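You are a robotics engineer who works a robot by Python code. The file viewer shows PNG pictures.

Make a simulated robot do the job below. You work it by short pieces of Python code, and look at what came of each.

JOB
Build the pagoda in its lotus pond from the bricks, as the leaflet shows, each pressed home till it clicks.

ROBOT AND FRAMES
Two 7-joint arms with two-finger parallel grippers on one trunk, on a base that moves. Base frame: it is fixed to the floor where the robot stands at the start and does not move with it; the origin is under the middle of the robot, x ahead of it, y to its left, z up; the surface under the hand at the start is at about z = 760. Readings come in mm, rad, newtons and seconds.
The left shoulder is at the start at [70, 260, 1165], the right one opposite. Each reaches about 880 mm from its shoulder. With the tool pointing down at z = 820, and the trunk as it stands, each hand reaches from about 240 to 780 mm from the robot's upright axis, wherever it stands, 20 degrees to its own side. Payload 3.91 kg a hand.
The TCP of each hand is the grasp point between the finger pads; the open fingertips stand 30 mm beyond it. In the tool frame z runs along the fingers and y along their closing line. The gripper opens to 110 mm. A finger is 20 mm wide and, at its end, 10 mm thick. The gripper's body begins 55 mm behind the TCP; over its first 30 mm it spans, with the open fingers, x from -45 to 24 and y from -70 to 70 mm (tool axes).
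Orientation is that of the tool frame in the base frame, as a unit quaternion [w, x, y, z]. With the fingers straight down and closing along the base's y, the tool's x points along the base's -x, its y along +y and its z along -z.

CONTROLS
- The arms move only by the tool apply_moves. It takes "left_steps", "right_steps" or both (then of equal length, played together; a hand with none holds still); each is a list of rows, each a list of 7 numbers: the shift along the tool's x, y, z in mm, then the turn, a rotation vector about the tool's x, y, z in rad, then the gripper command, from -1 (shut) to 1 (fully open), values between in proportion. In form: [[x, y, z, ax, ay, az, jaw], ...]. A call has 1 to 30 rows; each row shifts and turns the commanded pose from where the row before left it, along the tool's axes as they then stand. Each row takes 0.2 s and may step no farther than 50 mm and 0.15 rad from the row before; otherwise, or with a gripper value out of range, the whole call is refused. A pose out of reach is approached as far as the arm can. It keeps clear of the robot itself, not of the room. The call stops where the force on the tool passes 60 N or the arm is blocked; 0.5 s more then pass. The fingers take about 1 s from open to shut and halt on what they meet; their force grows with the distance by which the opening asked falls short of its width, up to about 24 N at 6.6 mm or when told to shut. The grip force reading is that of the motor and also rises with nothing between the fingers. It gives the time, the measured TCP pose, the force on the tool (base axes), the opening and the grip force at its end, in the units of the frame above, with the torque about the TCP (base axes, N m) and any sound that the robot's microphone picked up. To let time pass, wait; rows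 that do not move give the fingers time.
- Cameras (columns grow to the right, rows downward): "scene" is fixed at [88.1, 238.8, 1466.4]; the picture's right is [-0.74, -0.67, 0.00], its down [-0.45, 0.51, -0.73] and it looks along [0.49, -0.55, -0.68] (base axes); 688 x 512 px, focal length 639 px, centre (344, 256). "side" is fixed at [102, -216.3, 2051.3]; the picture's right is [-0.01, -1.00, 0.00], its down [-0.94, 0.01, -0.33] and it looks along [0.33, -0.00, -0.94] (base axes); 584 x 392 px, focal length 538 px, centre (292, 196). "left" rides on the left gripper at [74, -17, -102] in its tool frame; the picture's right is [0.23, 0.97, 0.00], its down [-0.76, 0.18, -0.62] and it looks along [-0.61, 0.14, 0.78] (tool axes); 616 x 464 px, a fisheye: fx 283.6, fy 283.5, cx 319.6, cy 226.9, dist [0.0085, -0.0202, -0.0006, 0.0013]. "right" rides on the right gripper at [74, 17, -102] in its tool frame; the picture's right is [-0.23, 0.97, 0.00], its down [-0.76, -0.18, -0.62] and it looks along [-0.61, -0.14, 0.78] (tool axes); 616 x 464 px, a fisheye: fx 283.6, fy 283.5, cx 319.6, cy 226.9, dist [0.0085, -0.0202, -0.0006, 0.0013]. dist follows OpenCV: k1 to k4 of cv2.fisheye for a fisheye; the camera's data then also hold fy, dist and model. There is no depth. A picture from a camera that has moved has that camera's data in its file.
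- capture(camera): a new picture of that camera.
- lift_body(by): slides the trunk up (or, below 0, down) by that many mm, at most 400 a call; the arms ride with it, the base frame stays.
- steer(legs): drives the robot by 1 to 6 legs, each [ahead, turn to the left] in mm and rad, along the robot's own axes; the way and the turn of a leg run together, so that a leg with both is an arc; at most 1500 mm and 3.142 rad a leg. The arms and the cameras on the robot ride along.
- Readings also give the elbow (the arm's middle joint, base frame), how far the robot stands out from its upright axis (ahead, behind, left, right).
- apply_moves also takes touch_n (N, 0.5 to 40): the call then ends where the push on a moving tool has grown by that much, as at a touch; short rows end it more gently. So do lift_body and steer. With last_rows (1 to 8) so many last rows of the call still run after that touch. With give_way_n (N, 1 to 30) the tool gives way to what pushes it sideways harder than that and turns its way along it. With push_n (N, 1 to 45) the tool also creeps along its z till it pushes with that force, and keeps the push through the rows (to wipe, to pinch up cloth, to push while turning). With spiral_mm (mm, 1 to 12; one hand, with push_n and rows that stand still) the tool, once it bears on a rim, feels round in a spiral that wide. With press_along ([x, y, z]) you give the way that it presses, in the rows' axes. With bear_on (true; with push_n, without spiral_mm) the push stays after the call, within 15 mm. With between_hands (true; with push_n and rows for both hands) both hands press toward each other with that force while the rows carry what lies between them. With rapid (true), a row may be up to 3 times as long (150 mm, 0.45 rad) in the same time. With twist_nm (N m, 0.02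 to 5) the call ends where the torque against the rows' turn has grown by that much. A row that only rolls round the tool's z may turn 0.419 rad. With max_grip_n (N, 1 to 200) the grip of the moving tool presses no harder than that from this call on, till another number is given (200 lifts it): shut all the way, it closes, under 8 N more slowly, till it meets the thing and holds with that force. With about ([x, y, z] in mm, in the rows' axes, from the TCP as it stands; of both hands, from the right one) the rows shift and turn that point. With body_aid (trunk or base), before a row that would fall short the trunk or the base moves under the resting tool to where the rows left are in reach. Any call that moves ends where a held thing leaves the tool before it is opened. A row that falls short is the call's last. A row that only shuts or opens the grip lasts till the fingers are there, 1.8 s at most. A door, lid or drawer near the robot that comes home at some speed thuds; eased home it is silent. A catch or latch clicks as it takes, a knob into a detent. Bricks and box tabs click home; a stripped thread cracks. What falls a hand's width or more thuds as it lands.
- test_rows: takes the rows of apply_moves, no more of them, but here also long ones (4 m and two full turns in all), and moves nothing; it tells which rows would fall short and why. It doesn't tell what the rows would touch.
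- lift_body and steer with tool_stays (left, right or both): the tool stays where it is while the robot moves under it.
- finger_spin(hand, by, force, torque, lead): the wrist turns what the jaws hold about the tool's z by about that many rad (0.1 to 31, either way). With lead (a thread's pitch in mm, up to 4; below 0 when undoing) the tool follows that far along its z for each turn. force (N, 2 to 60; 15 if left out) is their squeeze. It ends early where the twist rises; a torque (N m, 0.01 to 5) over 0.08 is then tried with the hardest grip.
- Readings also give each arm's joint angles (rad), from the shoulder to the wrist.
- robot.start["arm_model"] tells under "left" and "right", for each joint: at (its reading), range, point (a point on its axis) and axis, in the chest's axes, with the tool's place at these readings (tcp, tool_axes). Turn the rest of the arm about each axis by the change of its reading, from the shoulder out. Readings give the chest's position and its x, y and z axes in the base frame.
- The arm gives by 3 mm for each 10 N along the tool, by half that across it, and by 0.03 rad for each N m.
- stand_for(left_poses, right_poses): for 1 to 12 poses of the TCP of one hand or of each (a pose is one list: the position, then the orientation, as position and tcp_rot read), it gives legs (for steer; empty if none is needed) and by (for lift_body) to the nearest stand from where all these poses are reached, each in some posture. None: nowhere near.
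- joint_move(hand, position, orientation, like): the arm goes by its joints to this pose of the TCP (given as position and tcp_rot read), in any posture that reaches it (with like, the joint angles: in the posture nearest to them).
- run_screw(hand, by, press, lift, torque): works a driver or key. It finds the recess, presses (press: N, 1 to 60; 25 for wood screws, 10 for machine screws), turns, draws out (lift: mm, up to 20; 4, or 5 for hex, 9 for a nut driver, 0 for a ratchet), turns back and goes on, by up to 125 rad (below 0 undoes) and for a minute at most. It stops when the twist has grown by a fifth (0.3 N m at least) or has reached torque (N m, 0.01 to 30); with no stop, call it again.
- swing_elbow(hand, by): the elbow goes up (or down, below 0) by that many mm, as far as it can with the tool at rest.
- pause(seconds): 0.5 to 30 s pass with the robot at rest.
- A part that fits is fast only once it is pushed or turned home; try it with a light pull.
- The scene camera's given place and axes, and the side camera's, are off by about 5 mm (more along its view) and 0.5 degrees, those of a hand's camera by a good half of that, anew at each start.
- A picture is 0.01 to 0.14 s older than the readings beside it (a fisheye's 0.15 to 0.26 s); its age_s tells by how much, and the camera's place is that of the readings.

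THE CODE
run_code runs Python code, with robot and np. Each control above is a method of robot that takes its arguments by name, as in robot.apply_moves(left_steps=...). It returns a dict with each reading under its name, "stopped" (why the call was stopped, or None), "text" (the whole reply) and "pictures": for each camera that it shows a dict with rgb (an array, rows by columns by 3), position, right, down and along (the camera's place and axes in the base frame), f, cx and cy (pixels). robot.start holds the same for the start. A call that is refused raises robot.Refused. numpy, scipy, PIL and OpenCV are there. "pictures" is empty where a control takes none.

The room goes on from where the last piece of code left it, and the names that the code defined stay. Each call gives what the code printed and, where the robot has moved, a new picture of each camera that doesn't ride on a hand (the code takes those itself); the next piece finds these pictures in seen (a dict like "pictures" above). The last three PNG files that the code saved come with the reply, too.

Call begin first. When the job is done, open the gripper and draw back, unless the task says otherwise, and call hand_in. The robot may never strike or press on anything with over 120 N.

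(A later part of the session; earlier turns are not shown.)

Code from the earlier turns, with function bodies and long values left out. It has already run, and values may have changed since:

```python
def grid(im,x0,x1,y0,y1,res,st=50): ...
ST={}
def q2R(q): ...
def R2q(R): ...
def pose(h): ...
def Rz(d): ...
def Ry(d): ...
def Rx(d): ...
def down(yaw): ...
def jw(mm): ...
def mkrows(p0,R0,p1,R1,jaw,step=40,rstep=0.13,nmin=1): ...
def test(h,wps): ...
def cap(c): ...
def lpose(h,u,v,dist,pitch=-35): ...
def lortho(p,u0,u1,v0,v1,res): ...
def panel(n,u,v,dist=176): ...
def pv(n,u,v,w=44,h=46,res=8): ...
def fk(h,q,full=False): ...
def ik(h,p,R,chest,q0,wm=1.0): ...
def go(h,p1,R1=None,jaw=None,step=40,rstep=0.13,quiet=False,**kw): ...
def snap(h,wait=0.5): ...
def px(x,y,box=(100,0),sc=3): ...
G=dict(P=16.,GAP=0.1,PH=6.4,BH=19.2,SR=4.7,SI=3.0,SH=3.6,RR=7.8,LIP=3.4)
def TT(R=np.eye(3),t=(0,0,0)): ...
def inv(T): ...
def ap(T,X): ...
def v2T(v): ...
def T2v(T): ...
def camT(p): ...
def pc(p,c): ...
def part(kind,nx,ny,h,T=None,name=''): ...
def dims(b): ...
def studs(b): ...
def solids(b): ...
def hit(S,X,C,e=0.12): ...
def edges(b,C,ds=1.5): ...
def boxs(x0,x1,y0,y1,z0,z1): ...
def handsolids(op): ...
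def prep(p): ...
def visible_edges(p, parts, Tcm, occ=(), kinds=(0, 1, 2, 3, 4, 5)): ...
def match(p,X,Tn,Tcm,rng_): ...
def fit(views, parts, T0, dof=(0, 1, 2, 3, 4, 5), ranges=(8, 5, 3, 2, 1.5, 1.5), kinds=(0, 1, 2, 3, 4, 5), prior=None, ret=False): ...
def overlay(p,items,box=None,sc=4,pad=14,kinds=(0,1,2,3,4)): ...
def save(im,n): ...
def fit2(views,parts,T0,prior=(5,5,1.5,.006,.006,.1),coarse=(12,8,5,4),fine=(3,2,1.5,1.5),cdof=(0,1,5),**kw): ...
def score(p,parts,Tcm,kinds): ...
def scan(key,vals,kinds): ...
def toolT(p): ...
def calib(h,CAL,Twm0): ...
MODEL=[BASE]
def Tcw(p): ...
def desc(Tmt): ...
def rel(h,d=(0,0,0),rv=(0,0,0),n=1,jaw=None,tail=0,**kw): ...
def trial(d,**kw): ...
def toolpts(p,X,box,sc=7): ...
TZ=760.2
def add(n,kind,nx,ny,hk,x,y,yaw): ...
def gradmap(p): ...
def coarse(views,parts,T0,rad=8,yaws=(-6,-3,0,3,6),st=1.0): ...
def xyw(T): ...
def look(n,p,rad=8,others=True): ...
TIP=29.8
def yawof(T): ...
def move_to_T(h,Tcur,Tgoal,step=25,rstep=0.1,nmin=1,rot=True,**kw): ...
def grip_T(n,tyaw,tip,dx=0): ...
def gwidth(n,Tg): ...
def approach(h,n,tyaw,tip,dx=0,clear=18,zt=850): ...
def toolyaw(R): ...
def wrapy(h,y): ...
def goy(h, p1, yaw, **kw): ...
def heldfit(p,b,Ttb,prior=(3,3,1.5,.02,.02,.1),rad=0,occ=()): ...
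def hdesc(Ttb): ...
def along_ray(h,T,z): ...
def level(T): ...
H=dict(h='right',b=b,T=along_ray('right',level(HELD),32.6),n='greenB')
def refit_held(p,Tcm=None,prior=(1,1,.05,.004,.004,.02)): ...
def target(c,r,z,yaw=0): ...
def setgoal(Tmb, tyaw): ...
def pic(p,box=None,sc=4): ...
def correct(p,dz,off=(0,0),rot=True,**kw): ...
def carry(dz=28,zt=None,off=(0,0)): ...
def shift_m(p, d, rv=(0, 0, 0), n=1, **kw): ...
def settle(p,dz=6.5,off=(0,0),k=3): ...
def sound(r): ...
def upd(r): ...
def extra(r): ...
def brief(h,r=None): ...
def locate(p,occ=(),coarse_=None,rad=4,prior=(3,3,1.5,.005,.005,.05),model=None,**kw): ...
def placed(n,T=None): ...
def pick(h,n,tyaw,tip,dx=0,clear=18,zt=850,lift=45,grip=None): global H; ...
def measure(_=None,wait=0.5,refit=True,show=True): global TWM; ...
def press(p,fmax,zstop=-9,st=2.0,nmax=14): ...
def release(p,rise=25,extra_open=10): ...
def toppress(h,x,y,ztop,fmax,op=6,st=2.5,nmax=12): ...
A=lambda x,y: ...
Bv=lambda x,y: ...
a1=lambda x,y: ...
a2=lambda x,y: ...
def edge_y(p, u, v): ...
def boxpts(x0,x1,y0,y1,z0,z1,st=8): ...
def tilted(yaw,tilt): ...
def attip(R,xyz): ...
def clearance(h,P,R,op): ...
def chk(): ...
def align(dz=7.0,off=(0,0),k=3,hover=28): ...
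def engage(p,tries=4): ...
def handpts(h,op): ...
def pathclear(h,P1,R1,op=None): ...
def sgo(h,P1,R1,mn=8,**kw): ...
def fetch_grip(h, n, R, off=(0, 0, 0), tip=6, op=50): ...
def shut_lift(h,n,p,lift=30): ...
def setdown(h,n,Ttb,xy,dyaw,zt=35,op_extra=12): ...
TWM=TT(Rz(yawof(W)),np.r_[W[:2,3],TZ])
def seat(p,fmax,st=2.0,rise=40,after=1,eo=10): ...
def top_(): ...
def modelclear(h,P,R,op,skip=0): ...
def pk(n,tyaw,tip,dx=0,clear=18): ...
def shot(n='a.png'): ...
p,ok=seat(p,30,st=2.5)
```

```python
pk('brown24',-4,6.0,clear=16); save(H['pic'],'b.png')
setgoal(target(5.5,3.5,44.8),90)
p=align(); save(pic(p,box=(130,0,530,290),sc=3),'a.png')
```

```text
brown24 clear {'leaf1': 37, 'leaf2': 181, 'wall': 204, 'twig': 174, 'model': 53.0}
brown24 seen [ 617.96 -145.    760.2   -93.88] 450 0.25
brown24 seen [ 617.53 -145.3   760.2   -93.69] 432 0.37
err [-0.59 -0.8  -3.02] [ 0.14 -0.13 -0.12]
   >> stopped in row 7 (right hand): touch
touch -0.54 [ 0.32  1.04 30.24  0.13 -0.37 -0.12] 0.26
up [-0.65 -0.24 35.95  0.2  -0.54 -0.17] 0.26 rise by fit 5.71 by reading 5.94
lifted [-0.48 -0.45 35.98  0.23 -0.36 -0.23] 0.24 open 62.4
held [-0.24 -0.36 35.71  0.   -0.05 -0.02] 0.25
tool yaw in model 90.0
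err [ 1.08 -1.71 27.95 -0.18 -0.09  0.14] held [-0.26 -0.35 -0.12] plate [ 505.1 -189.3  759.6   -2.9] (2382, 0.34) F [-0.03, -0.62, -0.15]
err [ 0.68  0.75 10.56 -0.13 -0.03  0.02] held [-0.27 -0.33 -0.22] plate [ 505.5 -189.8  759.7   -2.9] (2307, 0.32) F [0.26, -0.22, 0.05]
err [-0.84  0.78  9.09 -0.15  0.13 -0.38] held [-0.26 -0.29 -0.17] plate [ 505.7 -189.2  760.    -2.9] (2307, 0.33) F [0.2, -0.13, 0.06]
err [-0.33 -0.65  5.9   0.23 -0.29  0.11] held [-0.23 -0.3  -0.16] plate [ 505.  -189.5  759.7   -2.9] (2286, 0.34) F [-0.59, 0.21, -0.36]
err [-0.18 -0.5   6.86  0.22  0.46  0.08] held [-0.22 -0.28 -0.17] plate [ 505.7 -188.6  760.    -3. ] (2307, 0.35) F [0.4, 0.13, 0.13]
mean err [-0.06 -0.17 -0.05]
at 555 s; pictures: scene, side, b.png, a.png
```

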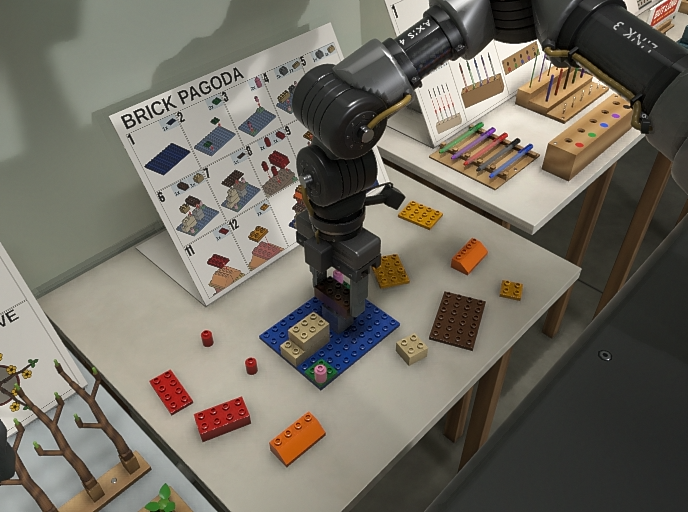

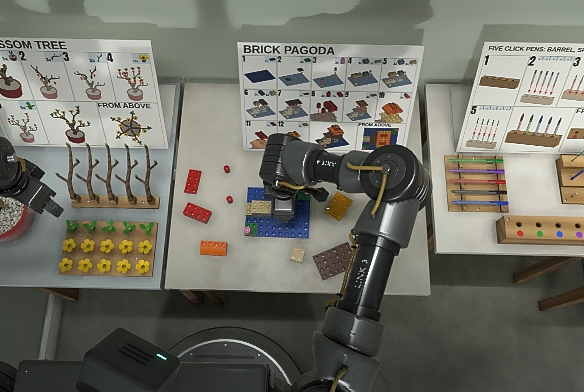

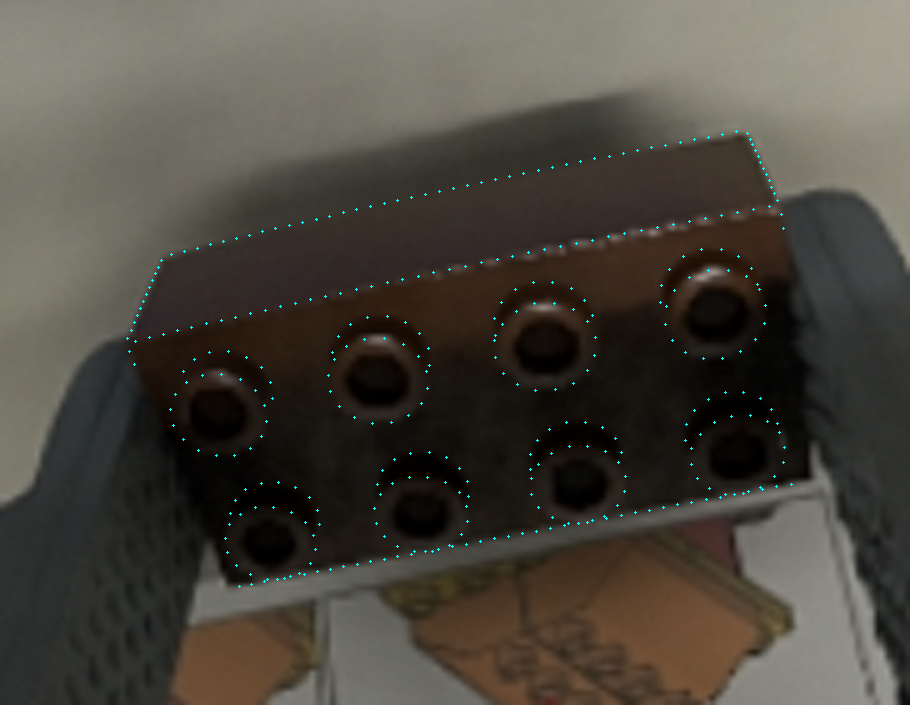

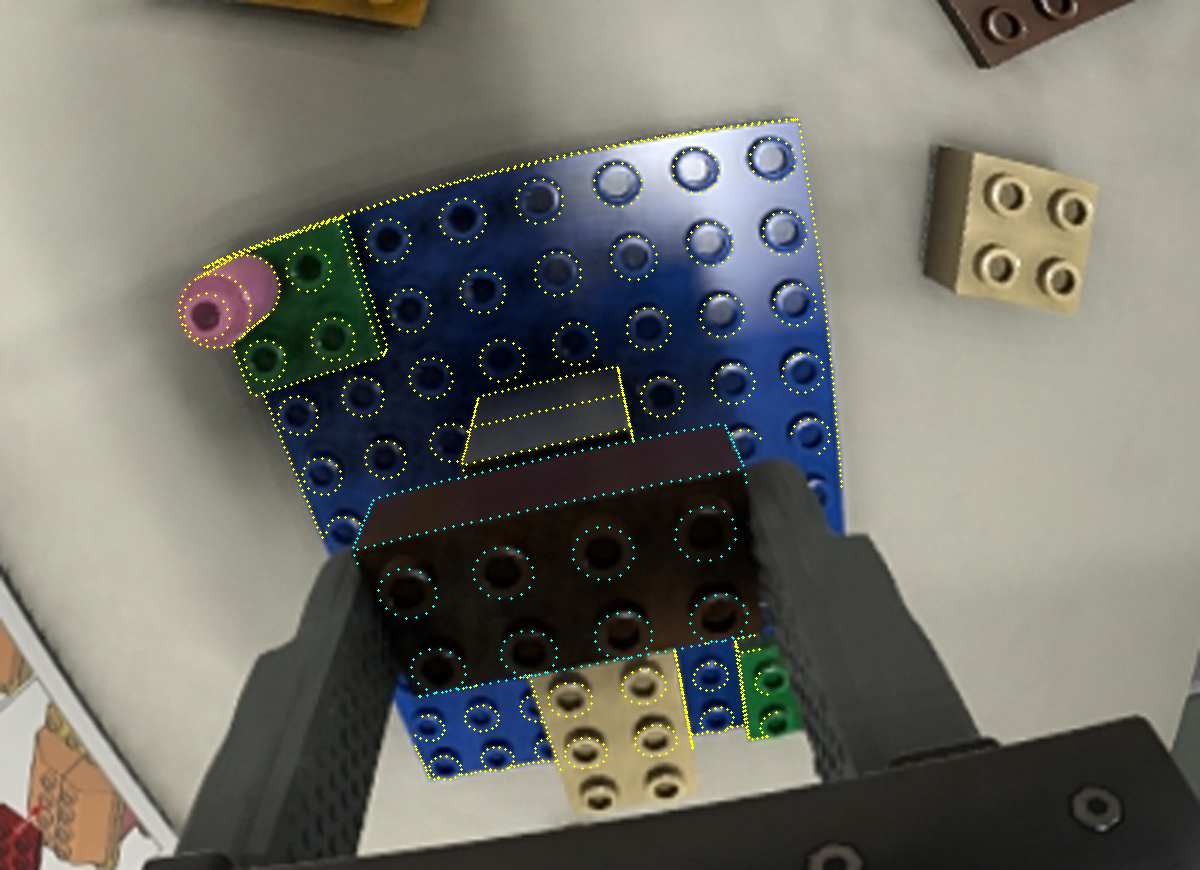

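```python
p,ok=seat(p,24); print(ok)
if ok:
    pk('tan22',74,6.0,clear=16)
    setgoal(target(2.5,3.5,44.8),90)
    p=align(); save(pic(p,box=(130,0,530,290),sc=3),'a.png')
    p,ok=seat(p,24); print(ok)
```

```text
>> stopped in row 7 (right hand): touch
err [0.23 0.05 3.08 0.21 0.39 0.05] held [-0.3  -0.29 -0.12] plate [ 505.9 -189.   759.6   -2.8] (2259, 0.33) F [-0.51, -0.02, 0.67]
err [0.22 0.07 3.11 0.13 0.32 0.03] held [-0.31 -0.29 -0.12] plate [ 505.9 -189.3  760.6   -2.9] (2269, 0.33) F [0.33, -0.97, 2.8]
err [0.23 0.06 2.92 0.18 0.29 0.07] held [-0.3  -0.31 -0.12] plate [ 506.  -189.2  760.7   -2.8] (2271, 0.32) F [-0.45, -1.1, 7.32]
err [0.16 0.15 2.48 0.13 0.14 0.02] held [-0.33 -0.32 -0.16] plate [ 505.8 -188.2  759.8   -2.9] (2306, 0.32) F [1.5, -1.87, 10.8]
   **  heard: click
err [ 0.09  0.13 -0.07  0.09  0.19  0.07] held [-0.27 -0.3  -0.13] plate [ 505.2 -188.8  760.5   -2.8] (2217, 0.34) F [1.02, -0.44, 9.42]
err [ 0.08  0.14 -0.16 -0.04  0.2   0.1 ] held [-0.27 -0.31 -0.12] plate [ 505.2 -188.8  760.6   -2.8] (2214, 0.34) F [0.84, -0.58, 14.54]
True
tan22 clear {'leaf1': 221, 'leaf2': 383, 'wall': 423, 'twig': 334, 'model': 22.7}
tan22 seen [ 394.37 -235.76  760.2   -15.99] 287 0.27
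tan22 seen [ 394.72 -236.27  760.2   -16.51] 265 0.27
err [ 1.04  2.48 -0.81] [-0.1   0.18  0.26]
   >> stopped in row 8 (right hand): touch
touch 0.52 [ 1.99  1.65 29.53 -0.03 -0.24 -0.13] 0.27
up [-1.39 -0.44 35.02  0.03 -0.3  -0.53] 0.33 rise by fit 5.49 by reading 5.34
lifted [-1.54 -0.84 36.74  0.82  0.33 -0.15] 0.26 open 30.6
held [-0.79 -0.39 35.42  0.04  0.05  0.26] 0.37
tool yaw in model 89.7
err [-0.48 -1.94 28.71 -0.13 -0.33 -0.27] held [-0.81 -0.21 -0.06] plate [ 505.4 -188.6  760.6   -2.7] (2690, 0.29) F [-0.25, 0.08, -0.22]
err [ 0.12 -0.77 11.35 -0.43  0.07 -0.3 ] held [-0.74 -0.13 -0.14] plate [ 505.  -188.9  759.3   -2.8] (2533, 0.27) F [0.17, -0.25, 0.21]
err [-0.01  0.79  7.27  0.3   0.06 -0.43] held [-0.71 -0.04 -0.26] plate [ 504.4 -188.4  759.9   -2.8] (2499, 0.26) F [0.17, 0.18, 0.07]
err [-0.55  0.03  7.15  0.33  0.06 -0.41] held [-0.75 -0.01 -0.26] plate [ 505.7 -188.6  760.7   -2.8] (2467, 0.25) F [0.23, 0.01, -0.54]
err [-0.14 -0.17  6.74 -0.42  0.08  0.1 ] held [-0.76 -0.11 -0.23] plate [ 505.5 -188.6  760.9   -2.8] (2462, 0.27) F [0.06, -0.01, 0.1]
mean err [-0.05 -0.06 -0.09]
   >> stopped in row 6 (right hand): touch
err [ 1.2  -0.43  4.71 -0.36  0.05  0.04] held [-0.84 -0.15 -0.28] plate [ 505.4 -189.4  759.4   -2.8] (2446, 0.26) F [-0.07, -0.1, 0.39]
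err [ 0.71  0.28  4.55 -0.42  0.06  0.23] held [-0.76 -0.19 -0.11] plate [ 505.6 -189.   760.    -2.8] (2460, 0.26) F [-0.03, -0.21, 0.51]
   >> stopped in row 5 (right hand): touch
err [-0.23 -0.01  3.56 -0.39  0.1  -0.35] held [-0.83 -0.07 -0.38] plate [ 504.8 -187.2  760.2   -2.6] (2462, 0.28) F [-0.38, -0.07, -0.51]
err [-0.23 -0.01  3.55 -0.37  0.08 -0.35] held [-0.83 -0.07 -0.38] plate [ 504.9 -187.1  760.1   -2.6] (2469, 0.28) F [-0.65, -0.35, 2.5]
err [-0.24 -0.    3.36 -0.39  0.02 -0.45] held [-0.84 -0.06 -0.45] plate [ 505.1 -187.2  760.1   -2.6] (2472, 0.27) F [-0.81, -1.02, 6.79]
err [-0.32 -0.01  1.94 -0.3  -0.13 -0.69] held [-0.84 -0.02 -0.68] plate [ 505.4 -187.9  760.6   -2.6] (2467, 0.27) F [0.56, -0.05, 7.82]
   **  heard: click
err [-0.18 -0.06  0.39 -0.42 -0.02 -0.55] held [-0.74 -0.07 -0.52] plate [ 505.5 -187.5  760.2   -2.6] (2463, 0.27) F [-0.91, -0.95, 8.86]
err [-0.25 -0.07  0.38 -0.4  -0.06 -0.59] held [-0.74 -0.03 -0.56] plate [ 505.5 -187.4  760.1   -2.6] (2429, 0.27) F [0.71, -0.16, 11.44]
True
at 604 s; pictures: scene, side, a.png
```

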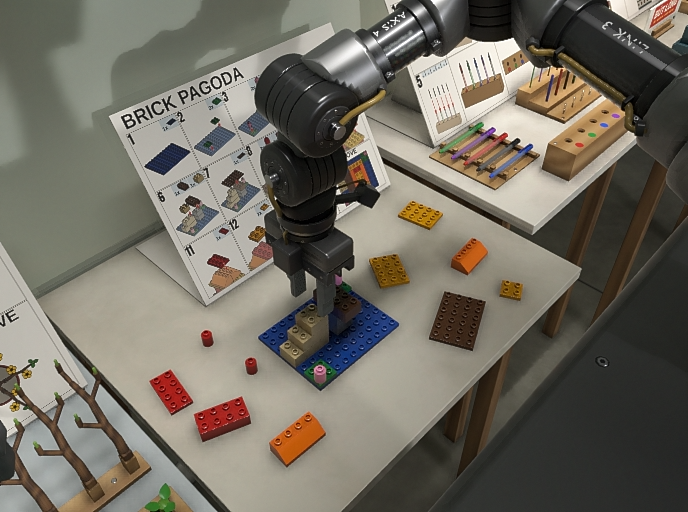

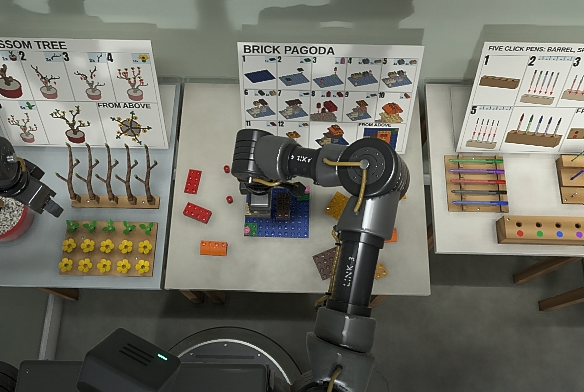

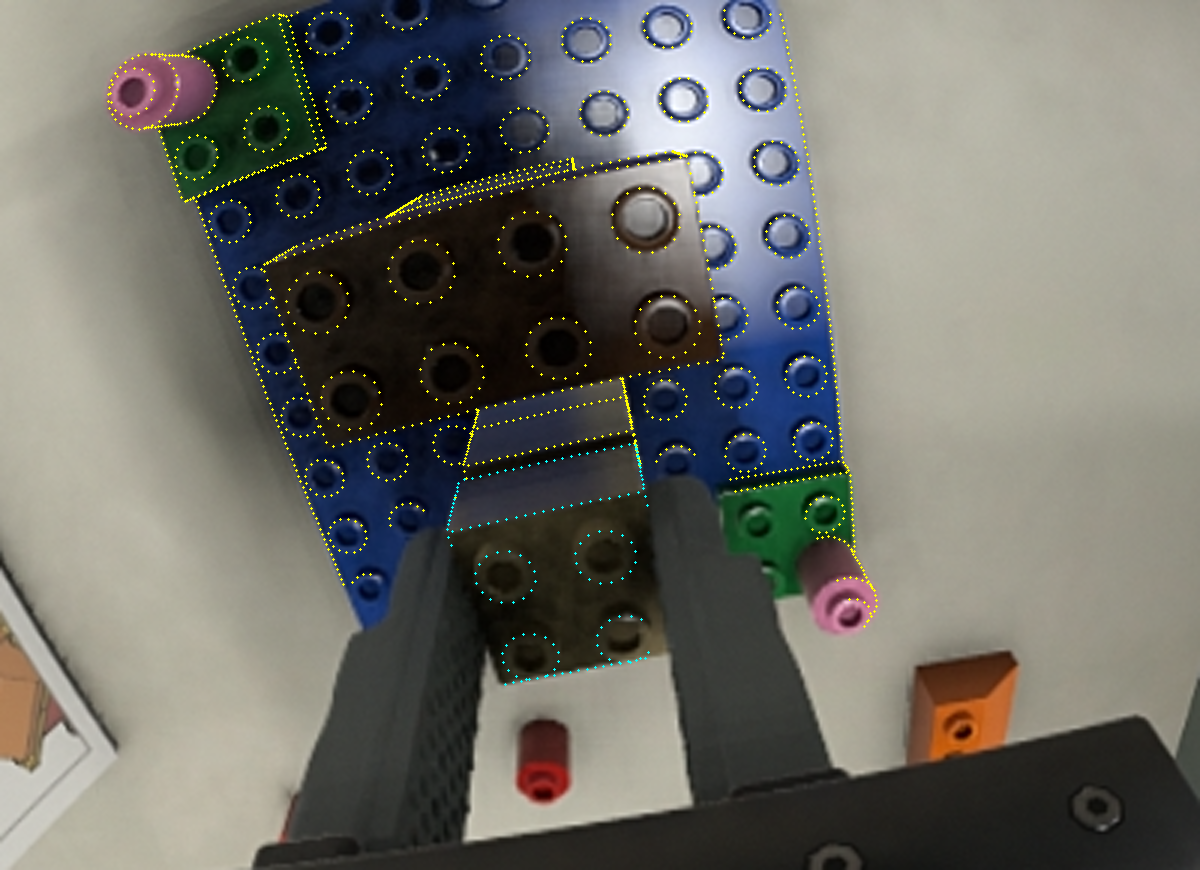

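```python
pk('brownP',112,1.2,clear=18); save(H['pic'],'b.png')
setgoal(target(4.5,3.5,64.0),90)
p=align(); save(pic(p,box=(130,0,530,290),sc=3),'a.png')
```

```text
brownP clear {'leaf1': 224, 'leaf2': 451, 'wall': 437, 'twig': 412, 'model': 81.3}
brownP seen [ 379.91 -328.44  760.2    22.06] 1064 0.35
brownP seen [ 379.51 -329.29  760.2    22.01] 1060 0.29
err [2.43 0.85 4.44] [-0.04 -0.18  0.29]
   >> stopped in row 9 (right hand): touch
touch 0.51 [-1.29 -0.14 30.12  0.2   0.22  0.22] 0.25
up [ 0.4  -0.64 31.85  0.21  0.19  0.22] 0.26 rise by fit 1.73 by reading 1.76
lifted [ 0.24 -0.34 31.77  0.23  0.09  0.25] 0.28 open 62.6
held [ 0.35 -0.29 31.47  0.02  0.14  0.27] 0.29
tool yaw in model 89.7
err [ 1.34  0.35 27.42 -0.42  0.12  0.23] held [ 0.43 -0.29  0.24] plate [ 505.7 -188.6  759.9   -2.4] (1410, 0.38) F [0.25, -0.24, -0.2]
err [ 0.28 -1.59 12.64 -0.04 -0.21 -0.34] held [ 0.45 -0.32  0.24] plate [ 505.3 -188.1  759.2   -2.4] (1376, 0.34) F [0.31, -0.04, -0.2]
err [-0.48 -0.37  7.33 -0.06 -0.16 -0.28] held [ 0.44 -0.31  0.24] plate [ 506.3 -187.7  759.9   -2.5] (1428, 0.35) F [-0.2, -0.01, -0.05]
err [-0.52  0.73  6.45 -0.05 -0.18  0.21] held [ 0.43 -0.31  0.23] plate [ 506.4 -187.9  759.2   -2.4] (1440, 0.35) F [-0.02, -0.09, -0.27]
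err [ 0.29  1.48  6.27 -0.07 -0.21  0.21] held [ 0.42 -0.3   0.23] plate [ 506.6 -188.4  760.1   -2.5] (1447, 0.33) F [-0.27, 0.1, -0.2]
mean err [ 0.1   0.49 -0.24]
at 623 s; pictures: scene, side, b.png, a.png
```

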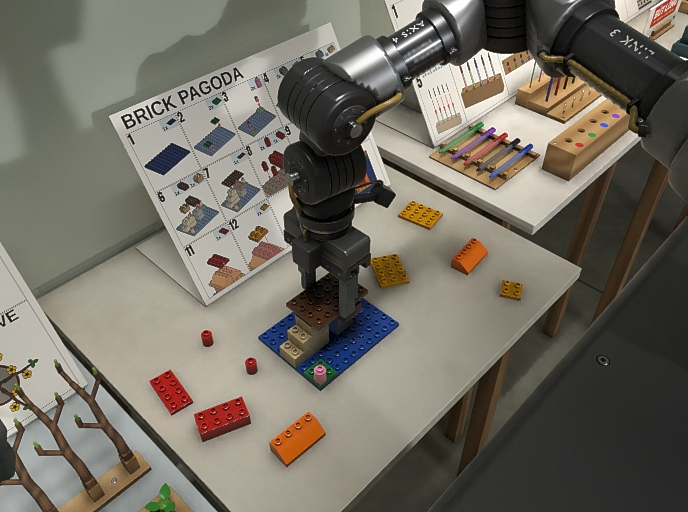

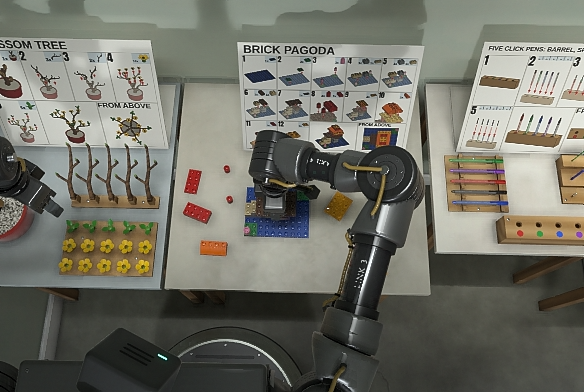

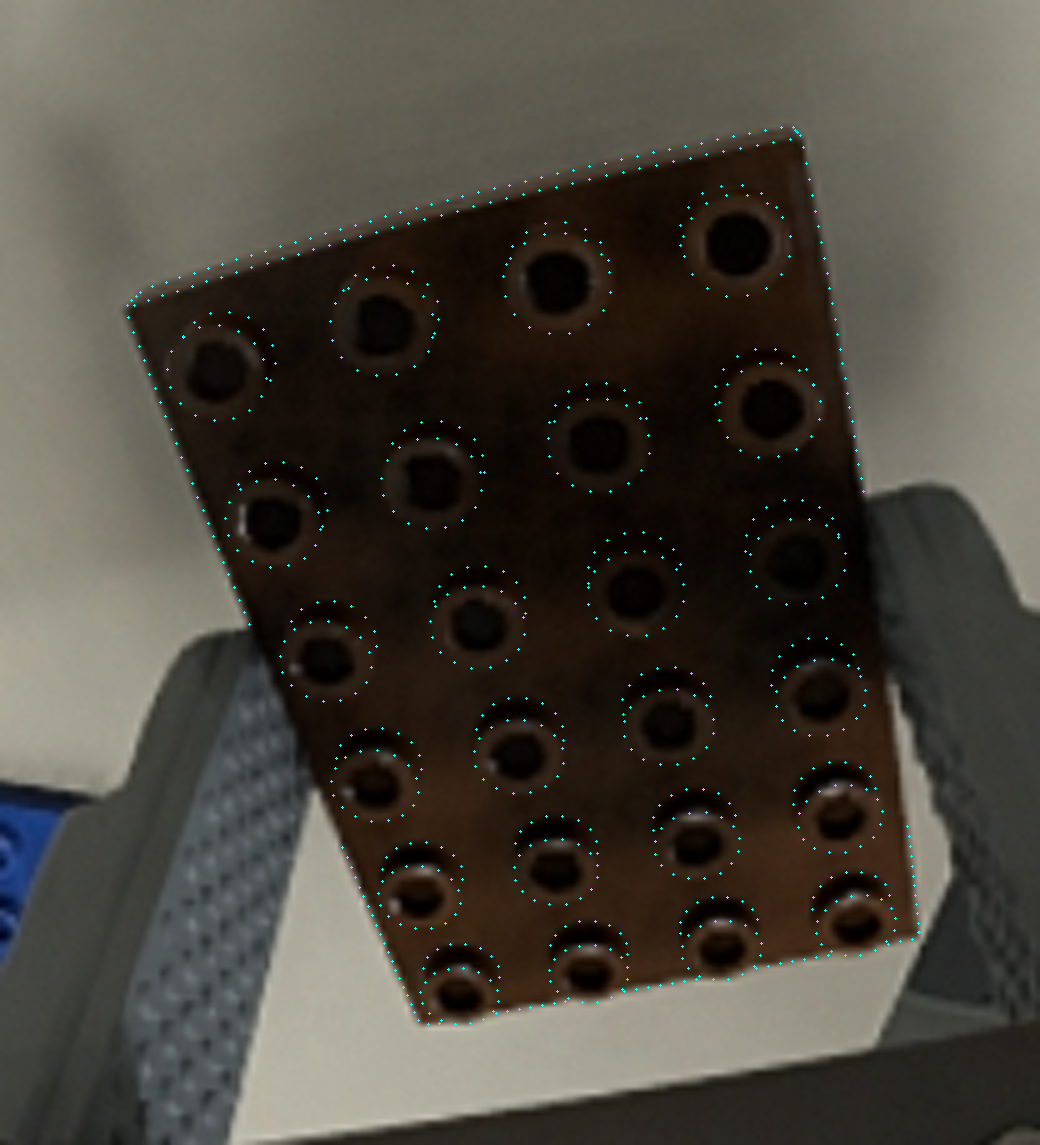

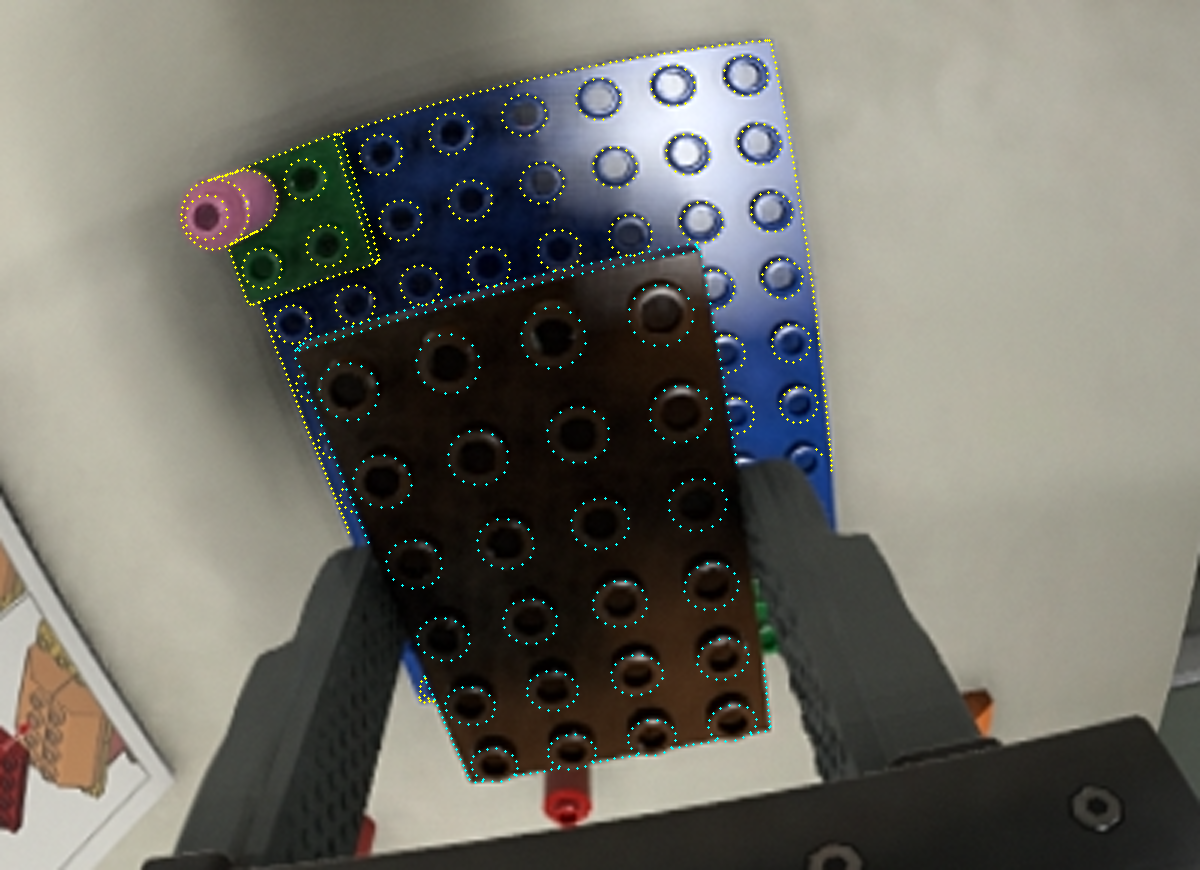

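```python
p=engage(p); p=press(p,40,zstop=-1.0,st=3.0); print(p['click'],ST['right_ft_torque'])
T,inf=heldfit(p,H['b'],H['T'],prior=(3,3,3,.05,.05,.1)); print(hdesc(T))
save(pic(p,box=(130,0,530,290),sc=3),'a.png')
```

```text
>> stopped in row 6 (right hand): touch
err [ 0.02  0.12  4.16 -0.06 -0.13 -0.03] held [ 0.44 -0.3   0.23] plate [ 506.  -188.   759.6   -2.2] (1424, 0.32) F [0.26, 0.4, 0.09]
err [ 0.01  0.09  3.74  0.03 -0.08 -0.06] held [ 0.44 -0.3   0.24] plate [ 506.2 -187.8  760.    -2.1] (1433, 0.34) F [-1.05, 0.41, 6.96]
err [ 0.07  0.09  3.61 -0.05 -0.16 -0.1 ] held [ 0.44 -0.29  0.22] plate [ 506.2 -187.8  760.    -2.1] (1418, 0.32) F [-0.2, -1.78, 11.77]
err [-0.03  0.08  3.39  0.02 -0.4  -0.12] held [ 0.44 -0.31  0.23] plate [ 505.7 -187.7  759.9   -2.1] (1433, 0.31) F [0.78, -1.22, 18.04]
err [-0.05  0.12  3.17 -0.02 -0.57 -0.13] held [ 0.44 -0.3   0.23] plate [ 505.6 -187.7  759.5   -2.2] (1428, 0.31) F [0.87, -2.0, 24.72]
err [-0.04  0.19  2.87 -0.01 -0.62 -0.13] held [ 0.39 -0.31  0.22] plate [ 505.6 -187.7  759.4   -2.2] (1440, 0.31) F [0.41, -2.51, 29.01]
   **  heard: click
err [ 0.07  0.22 -0.1   0.07 -0.2  -0.12] held [ 0.32 -0.33  0.19] plate [ 505.3 -187.6  759.    -2.2] (1426, 0.31) F [-1.15, -3.71, 29.29]
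True [-0.08, 0.12, 0.01]
[ 0.42 -0.28 31.22 -0.21  0.11  0.21]
at 634 s; pictures: scene, side, a.png
```

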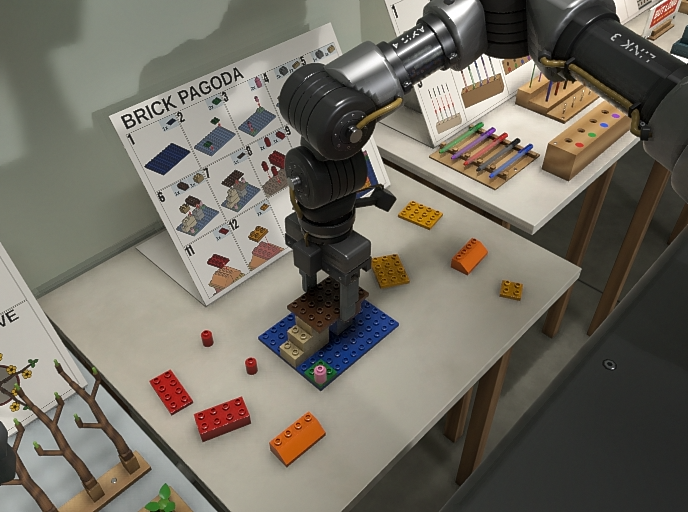

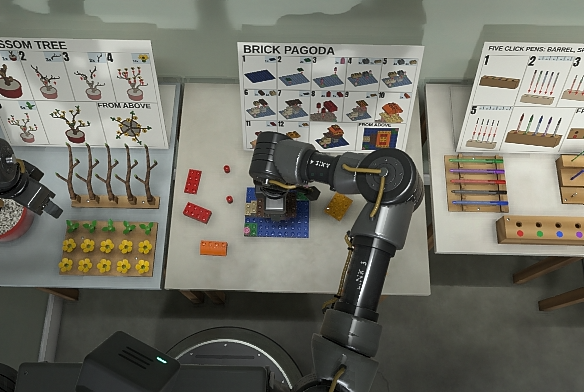

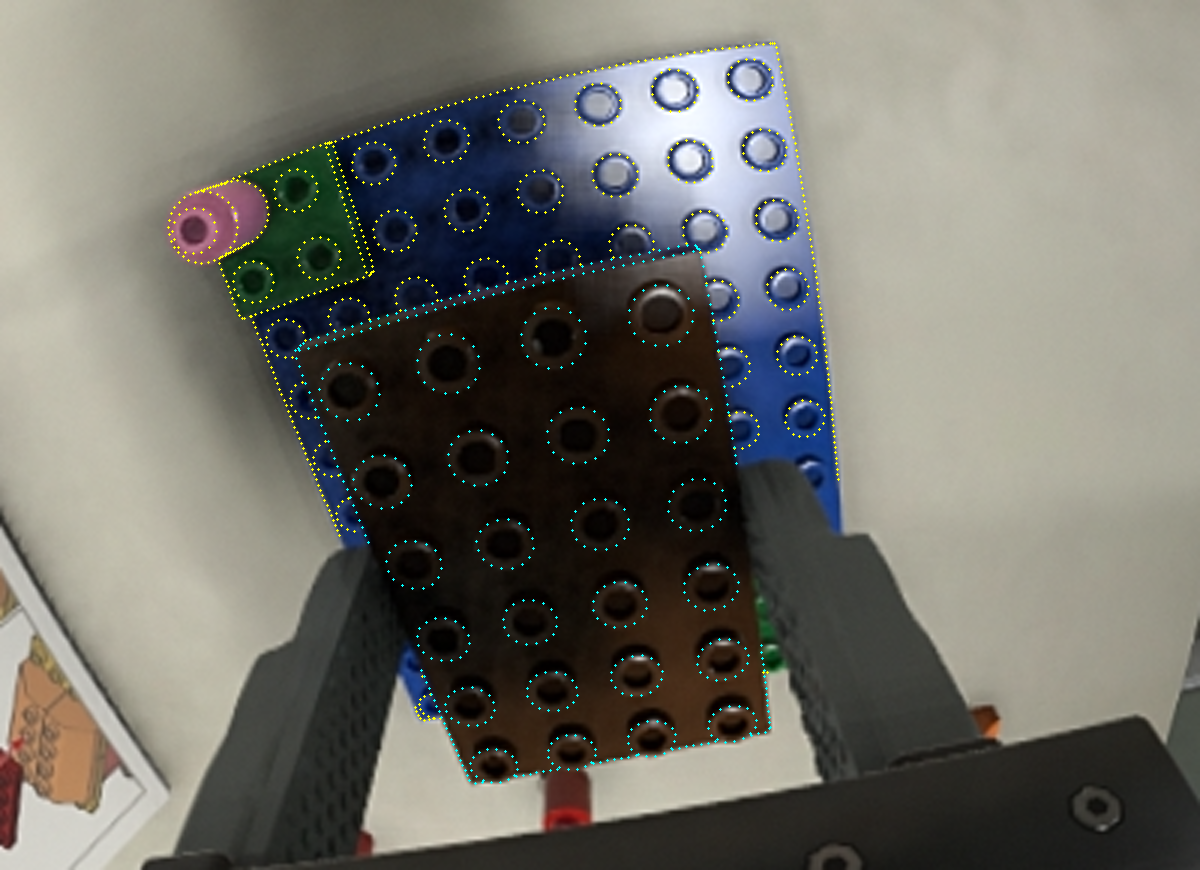

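```python
p=press(p,0,st=2,nmax=1)
release(p,rise=40); placed('brownP')
pk('rrA',87,7.0,clear=18); save(H['pic'],'b.png')
setgoal(target(4,2,70.4),90)
p=align(); save(pic(p,box=(130,0,530,290),sc=3),'a.png')
```

```text
err [ 0.35  0.74 -1.35  0.29 -0.42 -0.17] held [-0.03 -0.61  0.14] plate [ 505.7 -187.   760.4   -2.2] (1416, 0.3) F [-1.69, -3.81, 31.98]
rrA clear {'leaf1': 101, 'leaf2': 172, 'wall': 283, 'twig': 120, 'model': 28.7}
rrA seen [538.46 -68.36 760.2    0.01] 101 0.32
rrA seen [538.79 -67.49 760.2    0.01] 100 0.29
err [-1.34 -1.49 -0.56] [-0.08 -0.12 -0.1 ]
   >> stopped in row 9 (right hand): touch
touch 0.72 [ 1.53  1.54 30.28  0.36  0.28  3.04] 0.47
up [-0.19 -1.23 37.29  0.38  0.28  3.04] 0.31 rise by fit 7.01 by reading 7.09
lifted [-0.72 -0.73 37.97  0.55  0.38  3.04] 0.21 open 14.6
held [-0.24 -0.48 36.93  0.01  0.01  3.04] 0.25
err [ 0.88  1.27 28.36  0.42 -0.13  0.15] held [-0.1  -0.66  3.04] plate [ 505.3 -187.3  759.5   -2.3] (2442, 0.31) F [-0.14, -0.08, -0.27]
err [ 0.47 -0.63 10.31 -0.35 -0.25  0.13] held [-0.   -0.5   3.04] plate [ 505.1 -187.9  759.6   -2.2] (2179, 0.35) F [-0.09, 0.25, 0.41]
err [-0.17  0.39  8.   -0.    0.22 -0.38] held [ 0.01 -0.49  3.04] plate [ 506.3 -187.4  760.1   -2.2] (2174, 0.28) F [-0.19, -0.1, -0.06]
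err [ 0.27  0.28  6.7   0.03  0.24 -0.35] held [ 0.   -0.48  3.04] plate [ 505.8 -187.3  759.3   -2.2] (2180, 0.28) F [0.08, 0.28, -0.29]
err [ 0.24  0.31  6.57  0.02  0.26 -0.34] held [ 0.01 -0.45  3.04] plate [ 505.8 -187.3  759.5   -2.3] (2184, 0.29) F [-0.16, -0.12, 0.16]
mean err [ 0.08  0.1  -0.14]
at 658 s; pictures: scene, side, b.png, a.png
```

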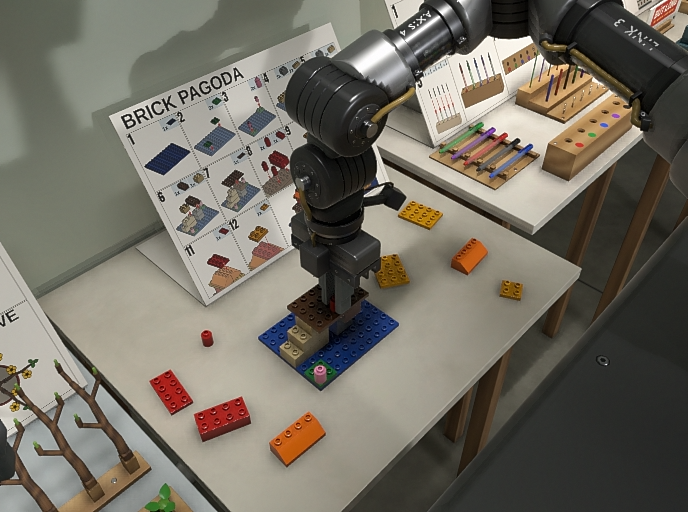

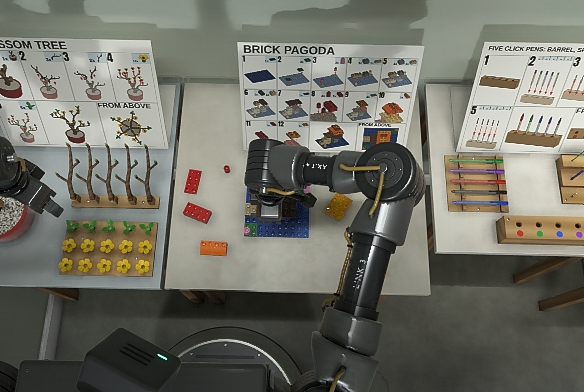

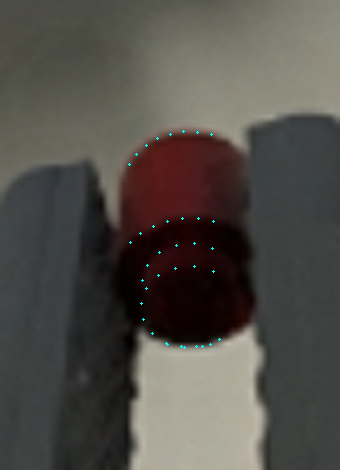

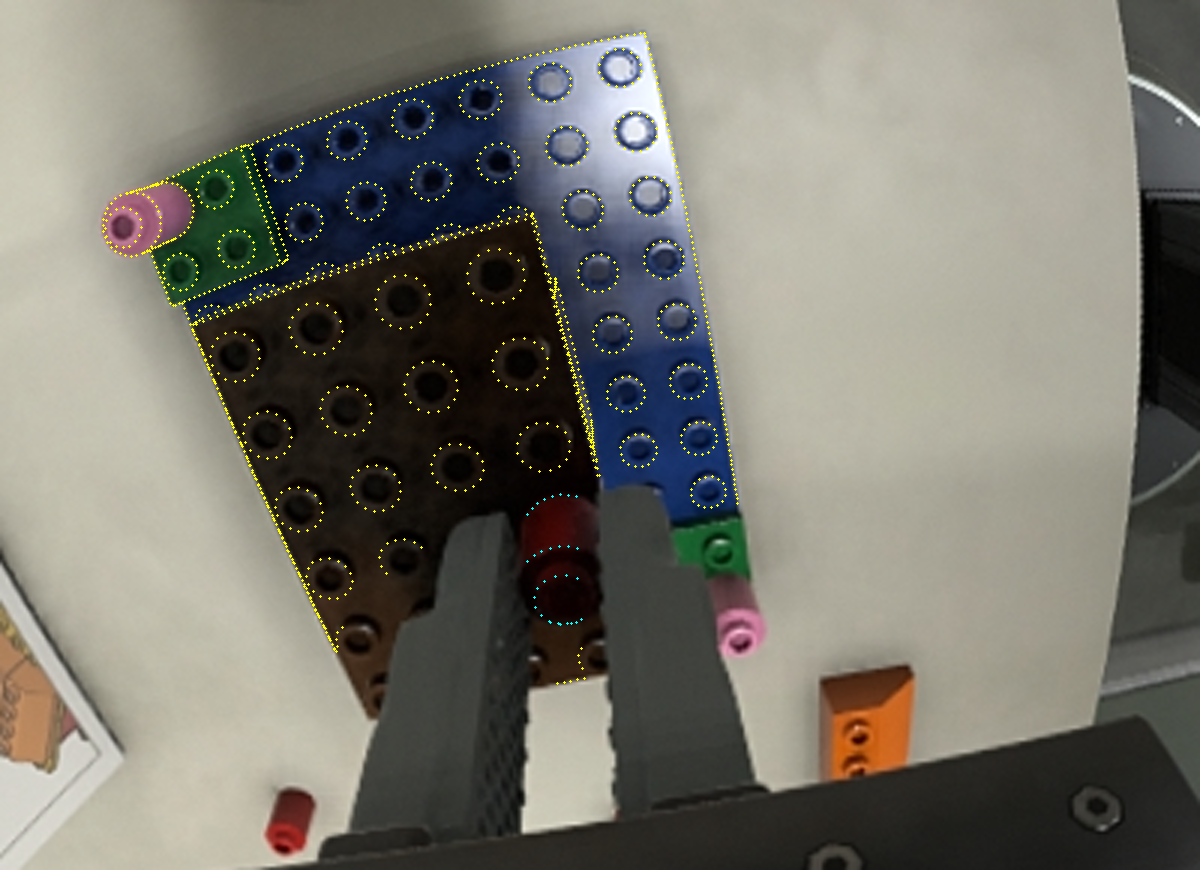

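```python
p,ok=seat(p,12,st=1.5); print(ok)
if ok:
    pk('rrB',87,7.0,clear=18)
    setgoal(target(4,5,70.4),90)
    p=align(); save(pic(p,box=(130,0,530,290),sc=3),'a.png')
    p,ok=seat(p,12,st=1.5,eo=8); print(ok)
```

```text
>> stopped in row 7 (right hand): touch
err [-0.13  0.12  2.8   0.04  0.25 -0.25] held [-0.03 -0.5   3.04] plate [ 506.7 -187.3  759.5   -2.4] (2104, 0.29) F [-0.19, 0.16, 0.15]
err [-0.07  0.14  2.77  0.    0.24 -0.27] held [-0.04 -0.54  3.04] plate [ 506.7 -187.6  759.5   -2.4] (2103, 0.29) F [-0.4, -0.04, 2.81]
err [-0.11  0.14  2.32 -0.02  0.21 -0.28] held [-0.03 -0.48  3.04] plate [ 506.7 -187.6  759.5   -2.3] (2120, 0.3) F [-0.32, -0.55, 4.15]
   **  heard: click
err [ 0.05  0.34  0.12 -0.02  0.23 -0.27] held [-0.24 -0.64  3.04] plate [ 506.7 -187.4  759.6   -2.3] (2079, 0.3) F [-0.26, -0.54, 4.25]
err [ 0.06  0.32  0.1  -0.02  0.2  -0.27] held [-0.23 -0.65  3.04] plate [ 506.6 -187.4  759.6   -2.3] (2086, 0.3) F [-0.18, -1.03, 7.61]
True
rrB clear {'leaf1': 33, 'leaf2': 120, 'wall': 200, 'twig': 103, 'model': 58.0}
rrB seen [621.51 -59.63 760.2    0.  ] 99 0.21
rrB seen [620.56 -58.01 760.2    0.  ] 103 0.24
err [ 0.33  0.   -1.83] [-0.14 -0.03 -0.05]
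   >> stopped in row 8 (right hand): touch
touch 0.29 [-0.97 -0.88 30.56 -0.15  0.05  3.06] 0.33
up [-1.04 -0.83 37.56 -0.12  0.06  3.06] 0.3 rise by fit 6.99 by reading 6.63
lifted [-1.56 -0.66 38.58  0.06  0.52  3.06] 0.18 open 14.7
held [-0.68 -0.33 36.77  0.    0.    3.06] 0.27
err [-0.68 -0.24 26.16 -0.15 -0.02  0.32] held [-0.46 -0.28  3.06] plate [ 506.8 -187.5  759.4   -2.4] (2526, 0.32) F [0.05, 0.31, -0.11]
err [-0.03 -0.07 11.69  0.15 -0.31 -0.2 ] held [-0.52 -0.53  3.06] plate [ 506.7 -187.4  759.5   -2.3] (2449, 0.31) F [0.19, 0.24, 0.07]
err [-1.03 -1.    7.57 -0.21  0.03 -0.2 ] held [-0.41 -0.32  3.06] plate [ 506.  -188.   759.5   -2.3] (2409, 0.29) F [-0.02, 0.29, -0.02]
err [-0.75  0.64  6.3  -0.22  0.04 -0.18] held [-0.35 -0.41  3.06] plate [ 506.3 -187.6  760.1   -2.3] (2417, 0.3) F [0.31, 0.09, -0.3]
err [ 0.17 -0.2   7.25 -0.19  0.03 -0.2 ] held [-0.31 -0.33  3.06] plate [ 506.5 -187.7  760.6   -2.3] (2411, 0.32) F [-0.03, -0.36, -0.25]
mean err [ 0.06 -0.07  0.08]
   >> stopped in row 4 (right hand): touch
err [-0.82  0.05  4.28 -0.21  0.05 -0.19] held [-0.43 -0.42  3.06] plate [ 506.2 -188.4  759.6   -2.3] (2419, 0.31) F [-0.43, -0.03, 0.65]
err [ 0.02 -0.65  4.19 -0.18  0.04 -0.2 ] held [-0.42 -0.39  3.06] plate [ 506.3 -187.8  760.1   -2.3] (2406, 0.31) F [0.07, 0.54, 0.39]
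err [-0.37  0.08  4.12 -0.24 -0.   -0.21] held [-0.43 -0.35  3.06] plate [ 506.9 -188.3  760.1   -2.3] (2415, 0.3) F [0.39, 0.16, 0.47]
err [ 0.19 -0.02  2.89 -0.21  0.   -0.28] held [-0.44 -0.34  3.06] plate [ 505.6 -187.8  759.7   -2.2] (2396, 0.3) F [-0.05, -0.2, 2.94]
err [ 0.19  0.01  1.18 -0.32 -0.08 -0.31] held [-0.43 -0.38  3.06] plate [ 506.7 -187.1  760.3   -2.3] (2395, 0.31) F [0.74, -1.23, 3.42]
   **  heard: click
err [ 0.15  0.02  0.25 -0.27 -0.03 -0.3 ] held [-0.45 -0.32  3.06] plate [ 506.  -187.2  760.2   -2.3] (2414, 0.31) F [-0.2, -0.6, 3.25]
err [ 0.19  0.03  0.01 -0.29 -0.07 -0.33] held [-0.44 -0.35  3.06] plate [ 506.2 -187.1  760.2   -2.3] (2397, 0.29) F [-1.26, -1.91, 7.54]
True
at 704 s; pictures: scene, side, a.png
```

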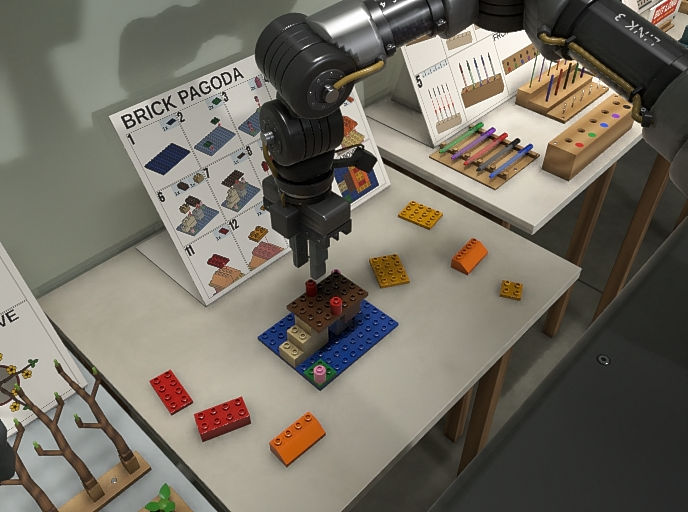

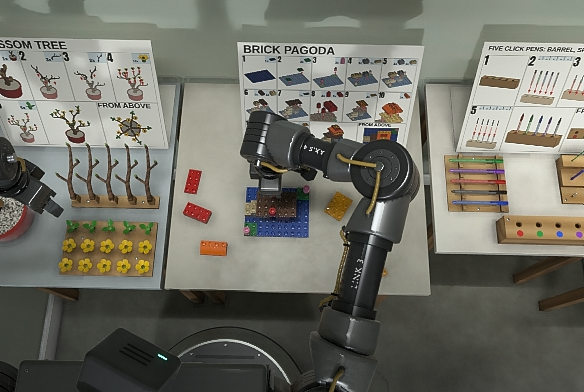

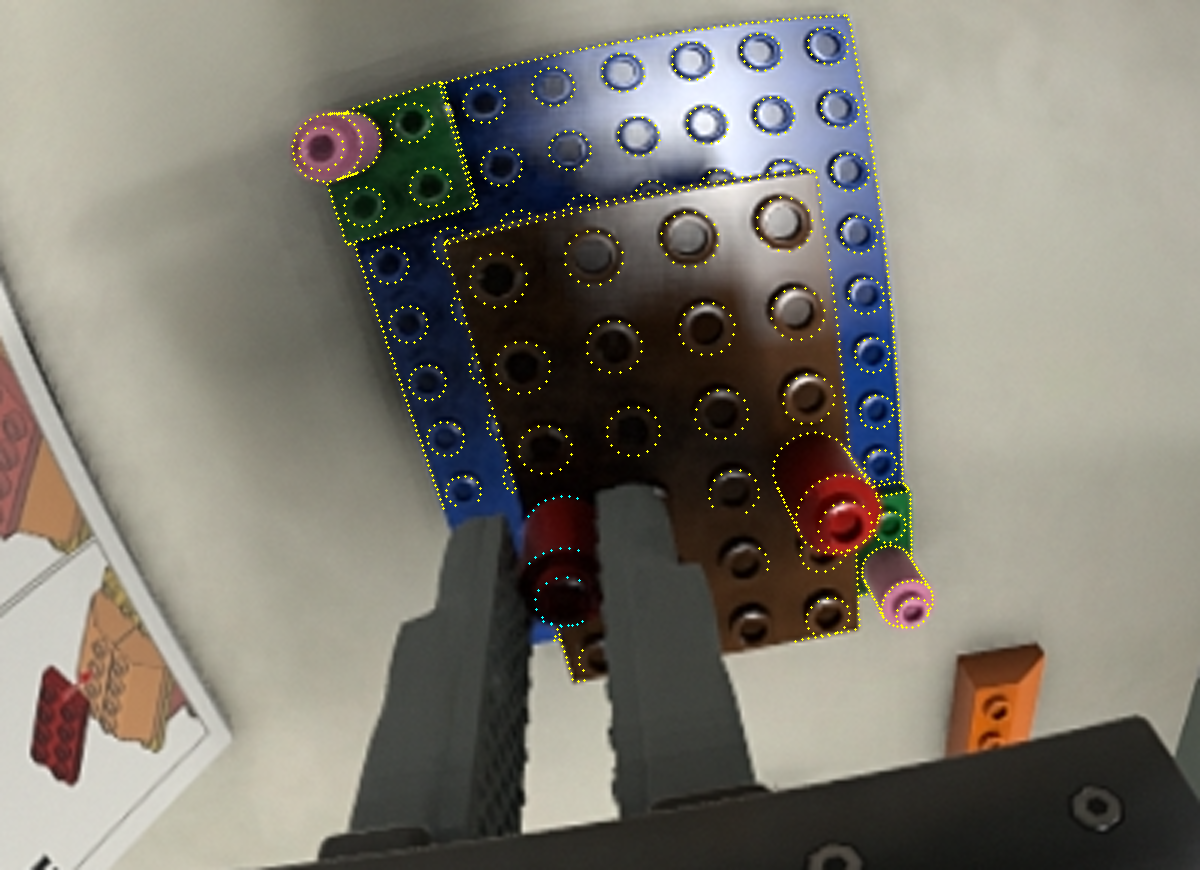

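```python
pk('redB',157,6.0,clear=16); save(H['pic'],'b.png')
setgoal(target(6.5,3.5,70.4),90)
p=align(); save(pic(p,box=(130,0,530,290),sc=3),'a.png')
```

```text
redB clear {'leaf1': 137, 'leaf2': 145, 'wall': 282, 'twig': 56, 'model': 61.3}
redB seen [503.36  11.64 760.2   66.68] 422 0.2
redB seen [504.15  11.33 760.2   66.6 ] 409 0.28
err [ 1.81  2.47 -0.92] [-0.12 -0.42 -0.08]
   >> stopped in row 8 (right hand): touch
touch -0.22 [-0.61  0.37 30.26  0.18  0.38 -0.5 ] 0.29
up [-0.37 -0.4  36.2   0.23  0.48 -0.45] 0.25 rise by fit 5.94 by reading 5.73
lifted [-0.7  -0.53 36.35  0.31  0.43 -0.37] 0.23 open 62.5
held [-0.5  -0.36 35.74  0.    0.09 -0.19] 0.28
tool yaw in model 90.2
err [-0.42 -0.57 27.39  0.03  0.12 -0.4 ] held [-0.39 -0.34 -0.27] plate [ 506.  -187.4  759.7   -2.3] (2157, 0.38) F [0.33, 0.29, -0.02]
err [-0.52  1.53 10.77 -0.28 -0.23  0.03] held [-0.44 -0.35 -0.31] plate [ 507.6 -187.2  760.    -2.3] (1978, 0.39) F [-0.24, 0.03, 0.26]
err [-0.64  0.14  6.91  0.09  0.1   0.04] held [-0.43 -0.37 -0.3 ] plate [ 506.7 -187.1  760.1   -2.3] (1950, 0.37) F [0.21, 0.16, -0.22]
err [0.32 0.71 7.79 0.12 0.09 0.1 ] held [-0.43 -0.34 -0.25] plate [ 506.9 -187.4  760.    -2.3] (1944, 0.36) F [-0.13, 0.16, -0.56]
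err [ 0.45 -0.66  7.49  0.1   0.11  0.03] held [-0.43 -0.33 -0.31] plate [ 506.4 -186.9  759.2   -2.4] (1934, 0.39) F [0.19, -0.19, -0.35]
mean err [ 0.15 -0.22  0.16]
at 726 s; pictures: scene, side, b.png, a.png
```

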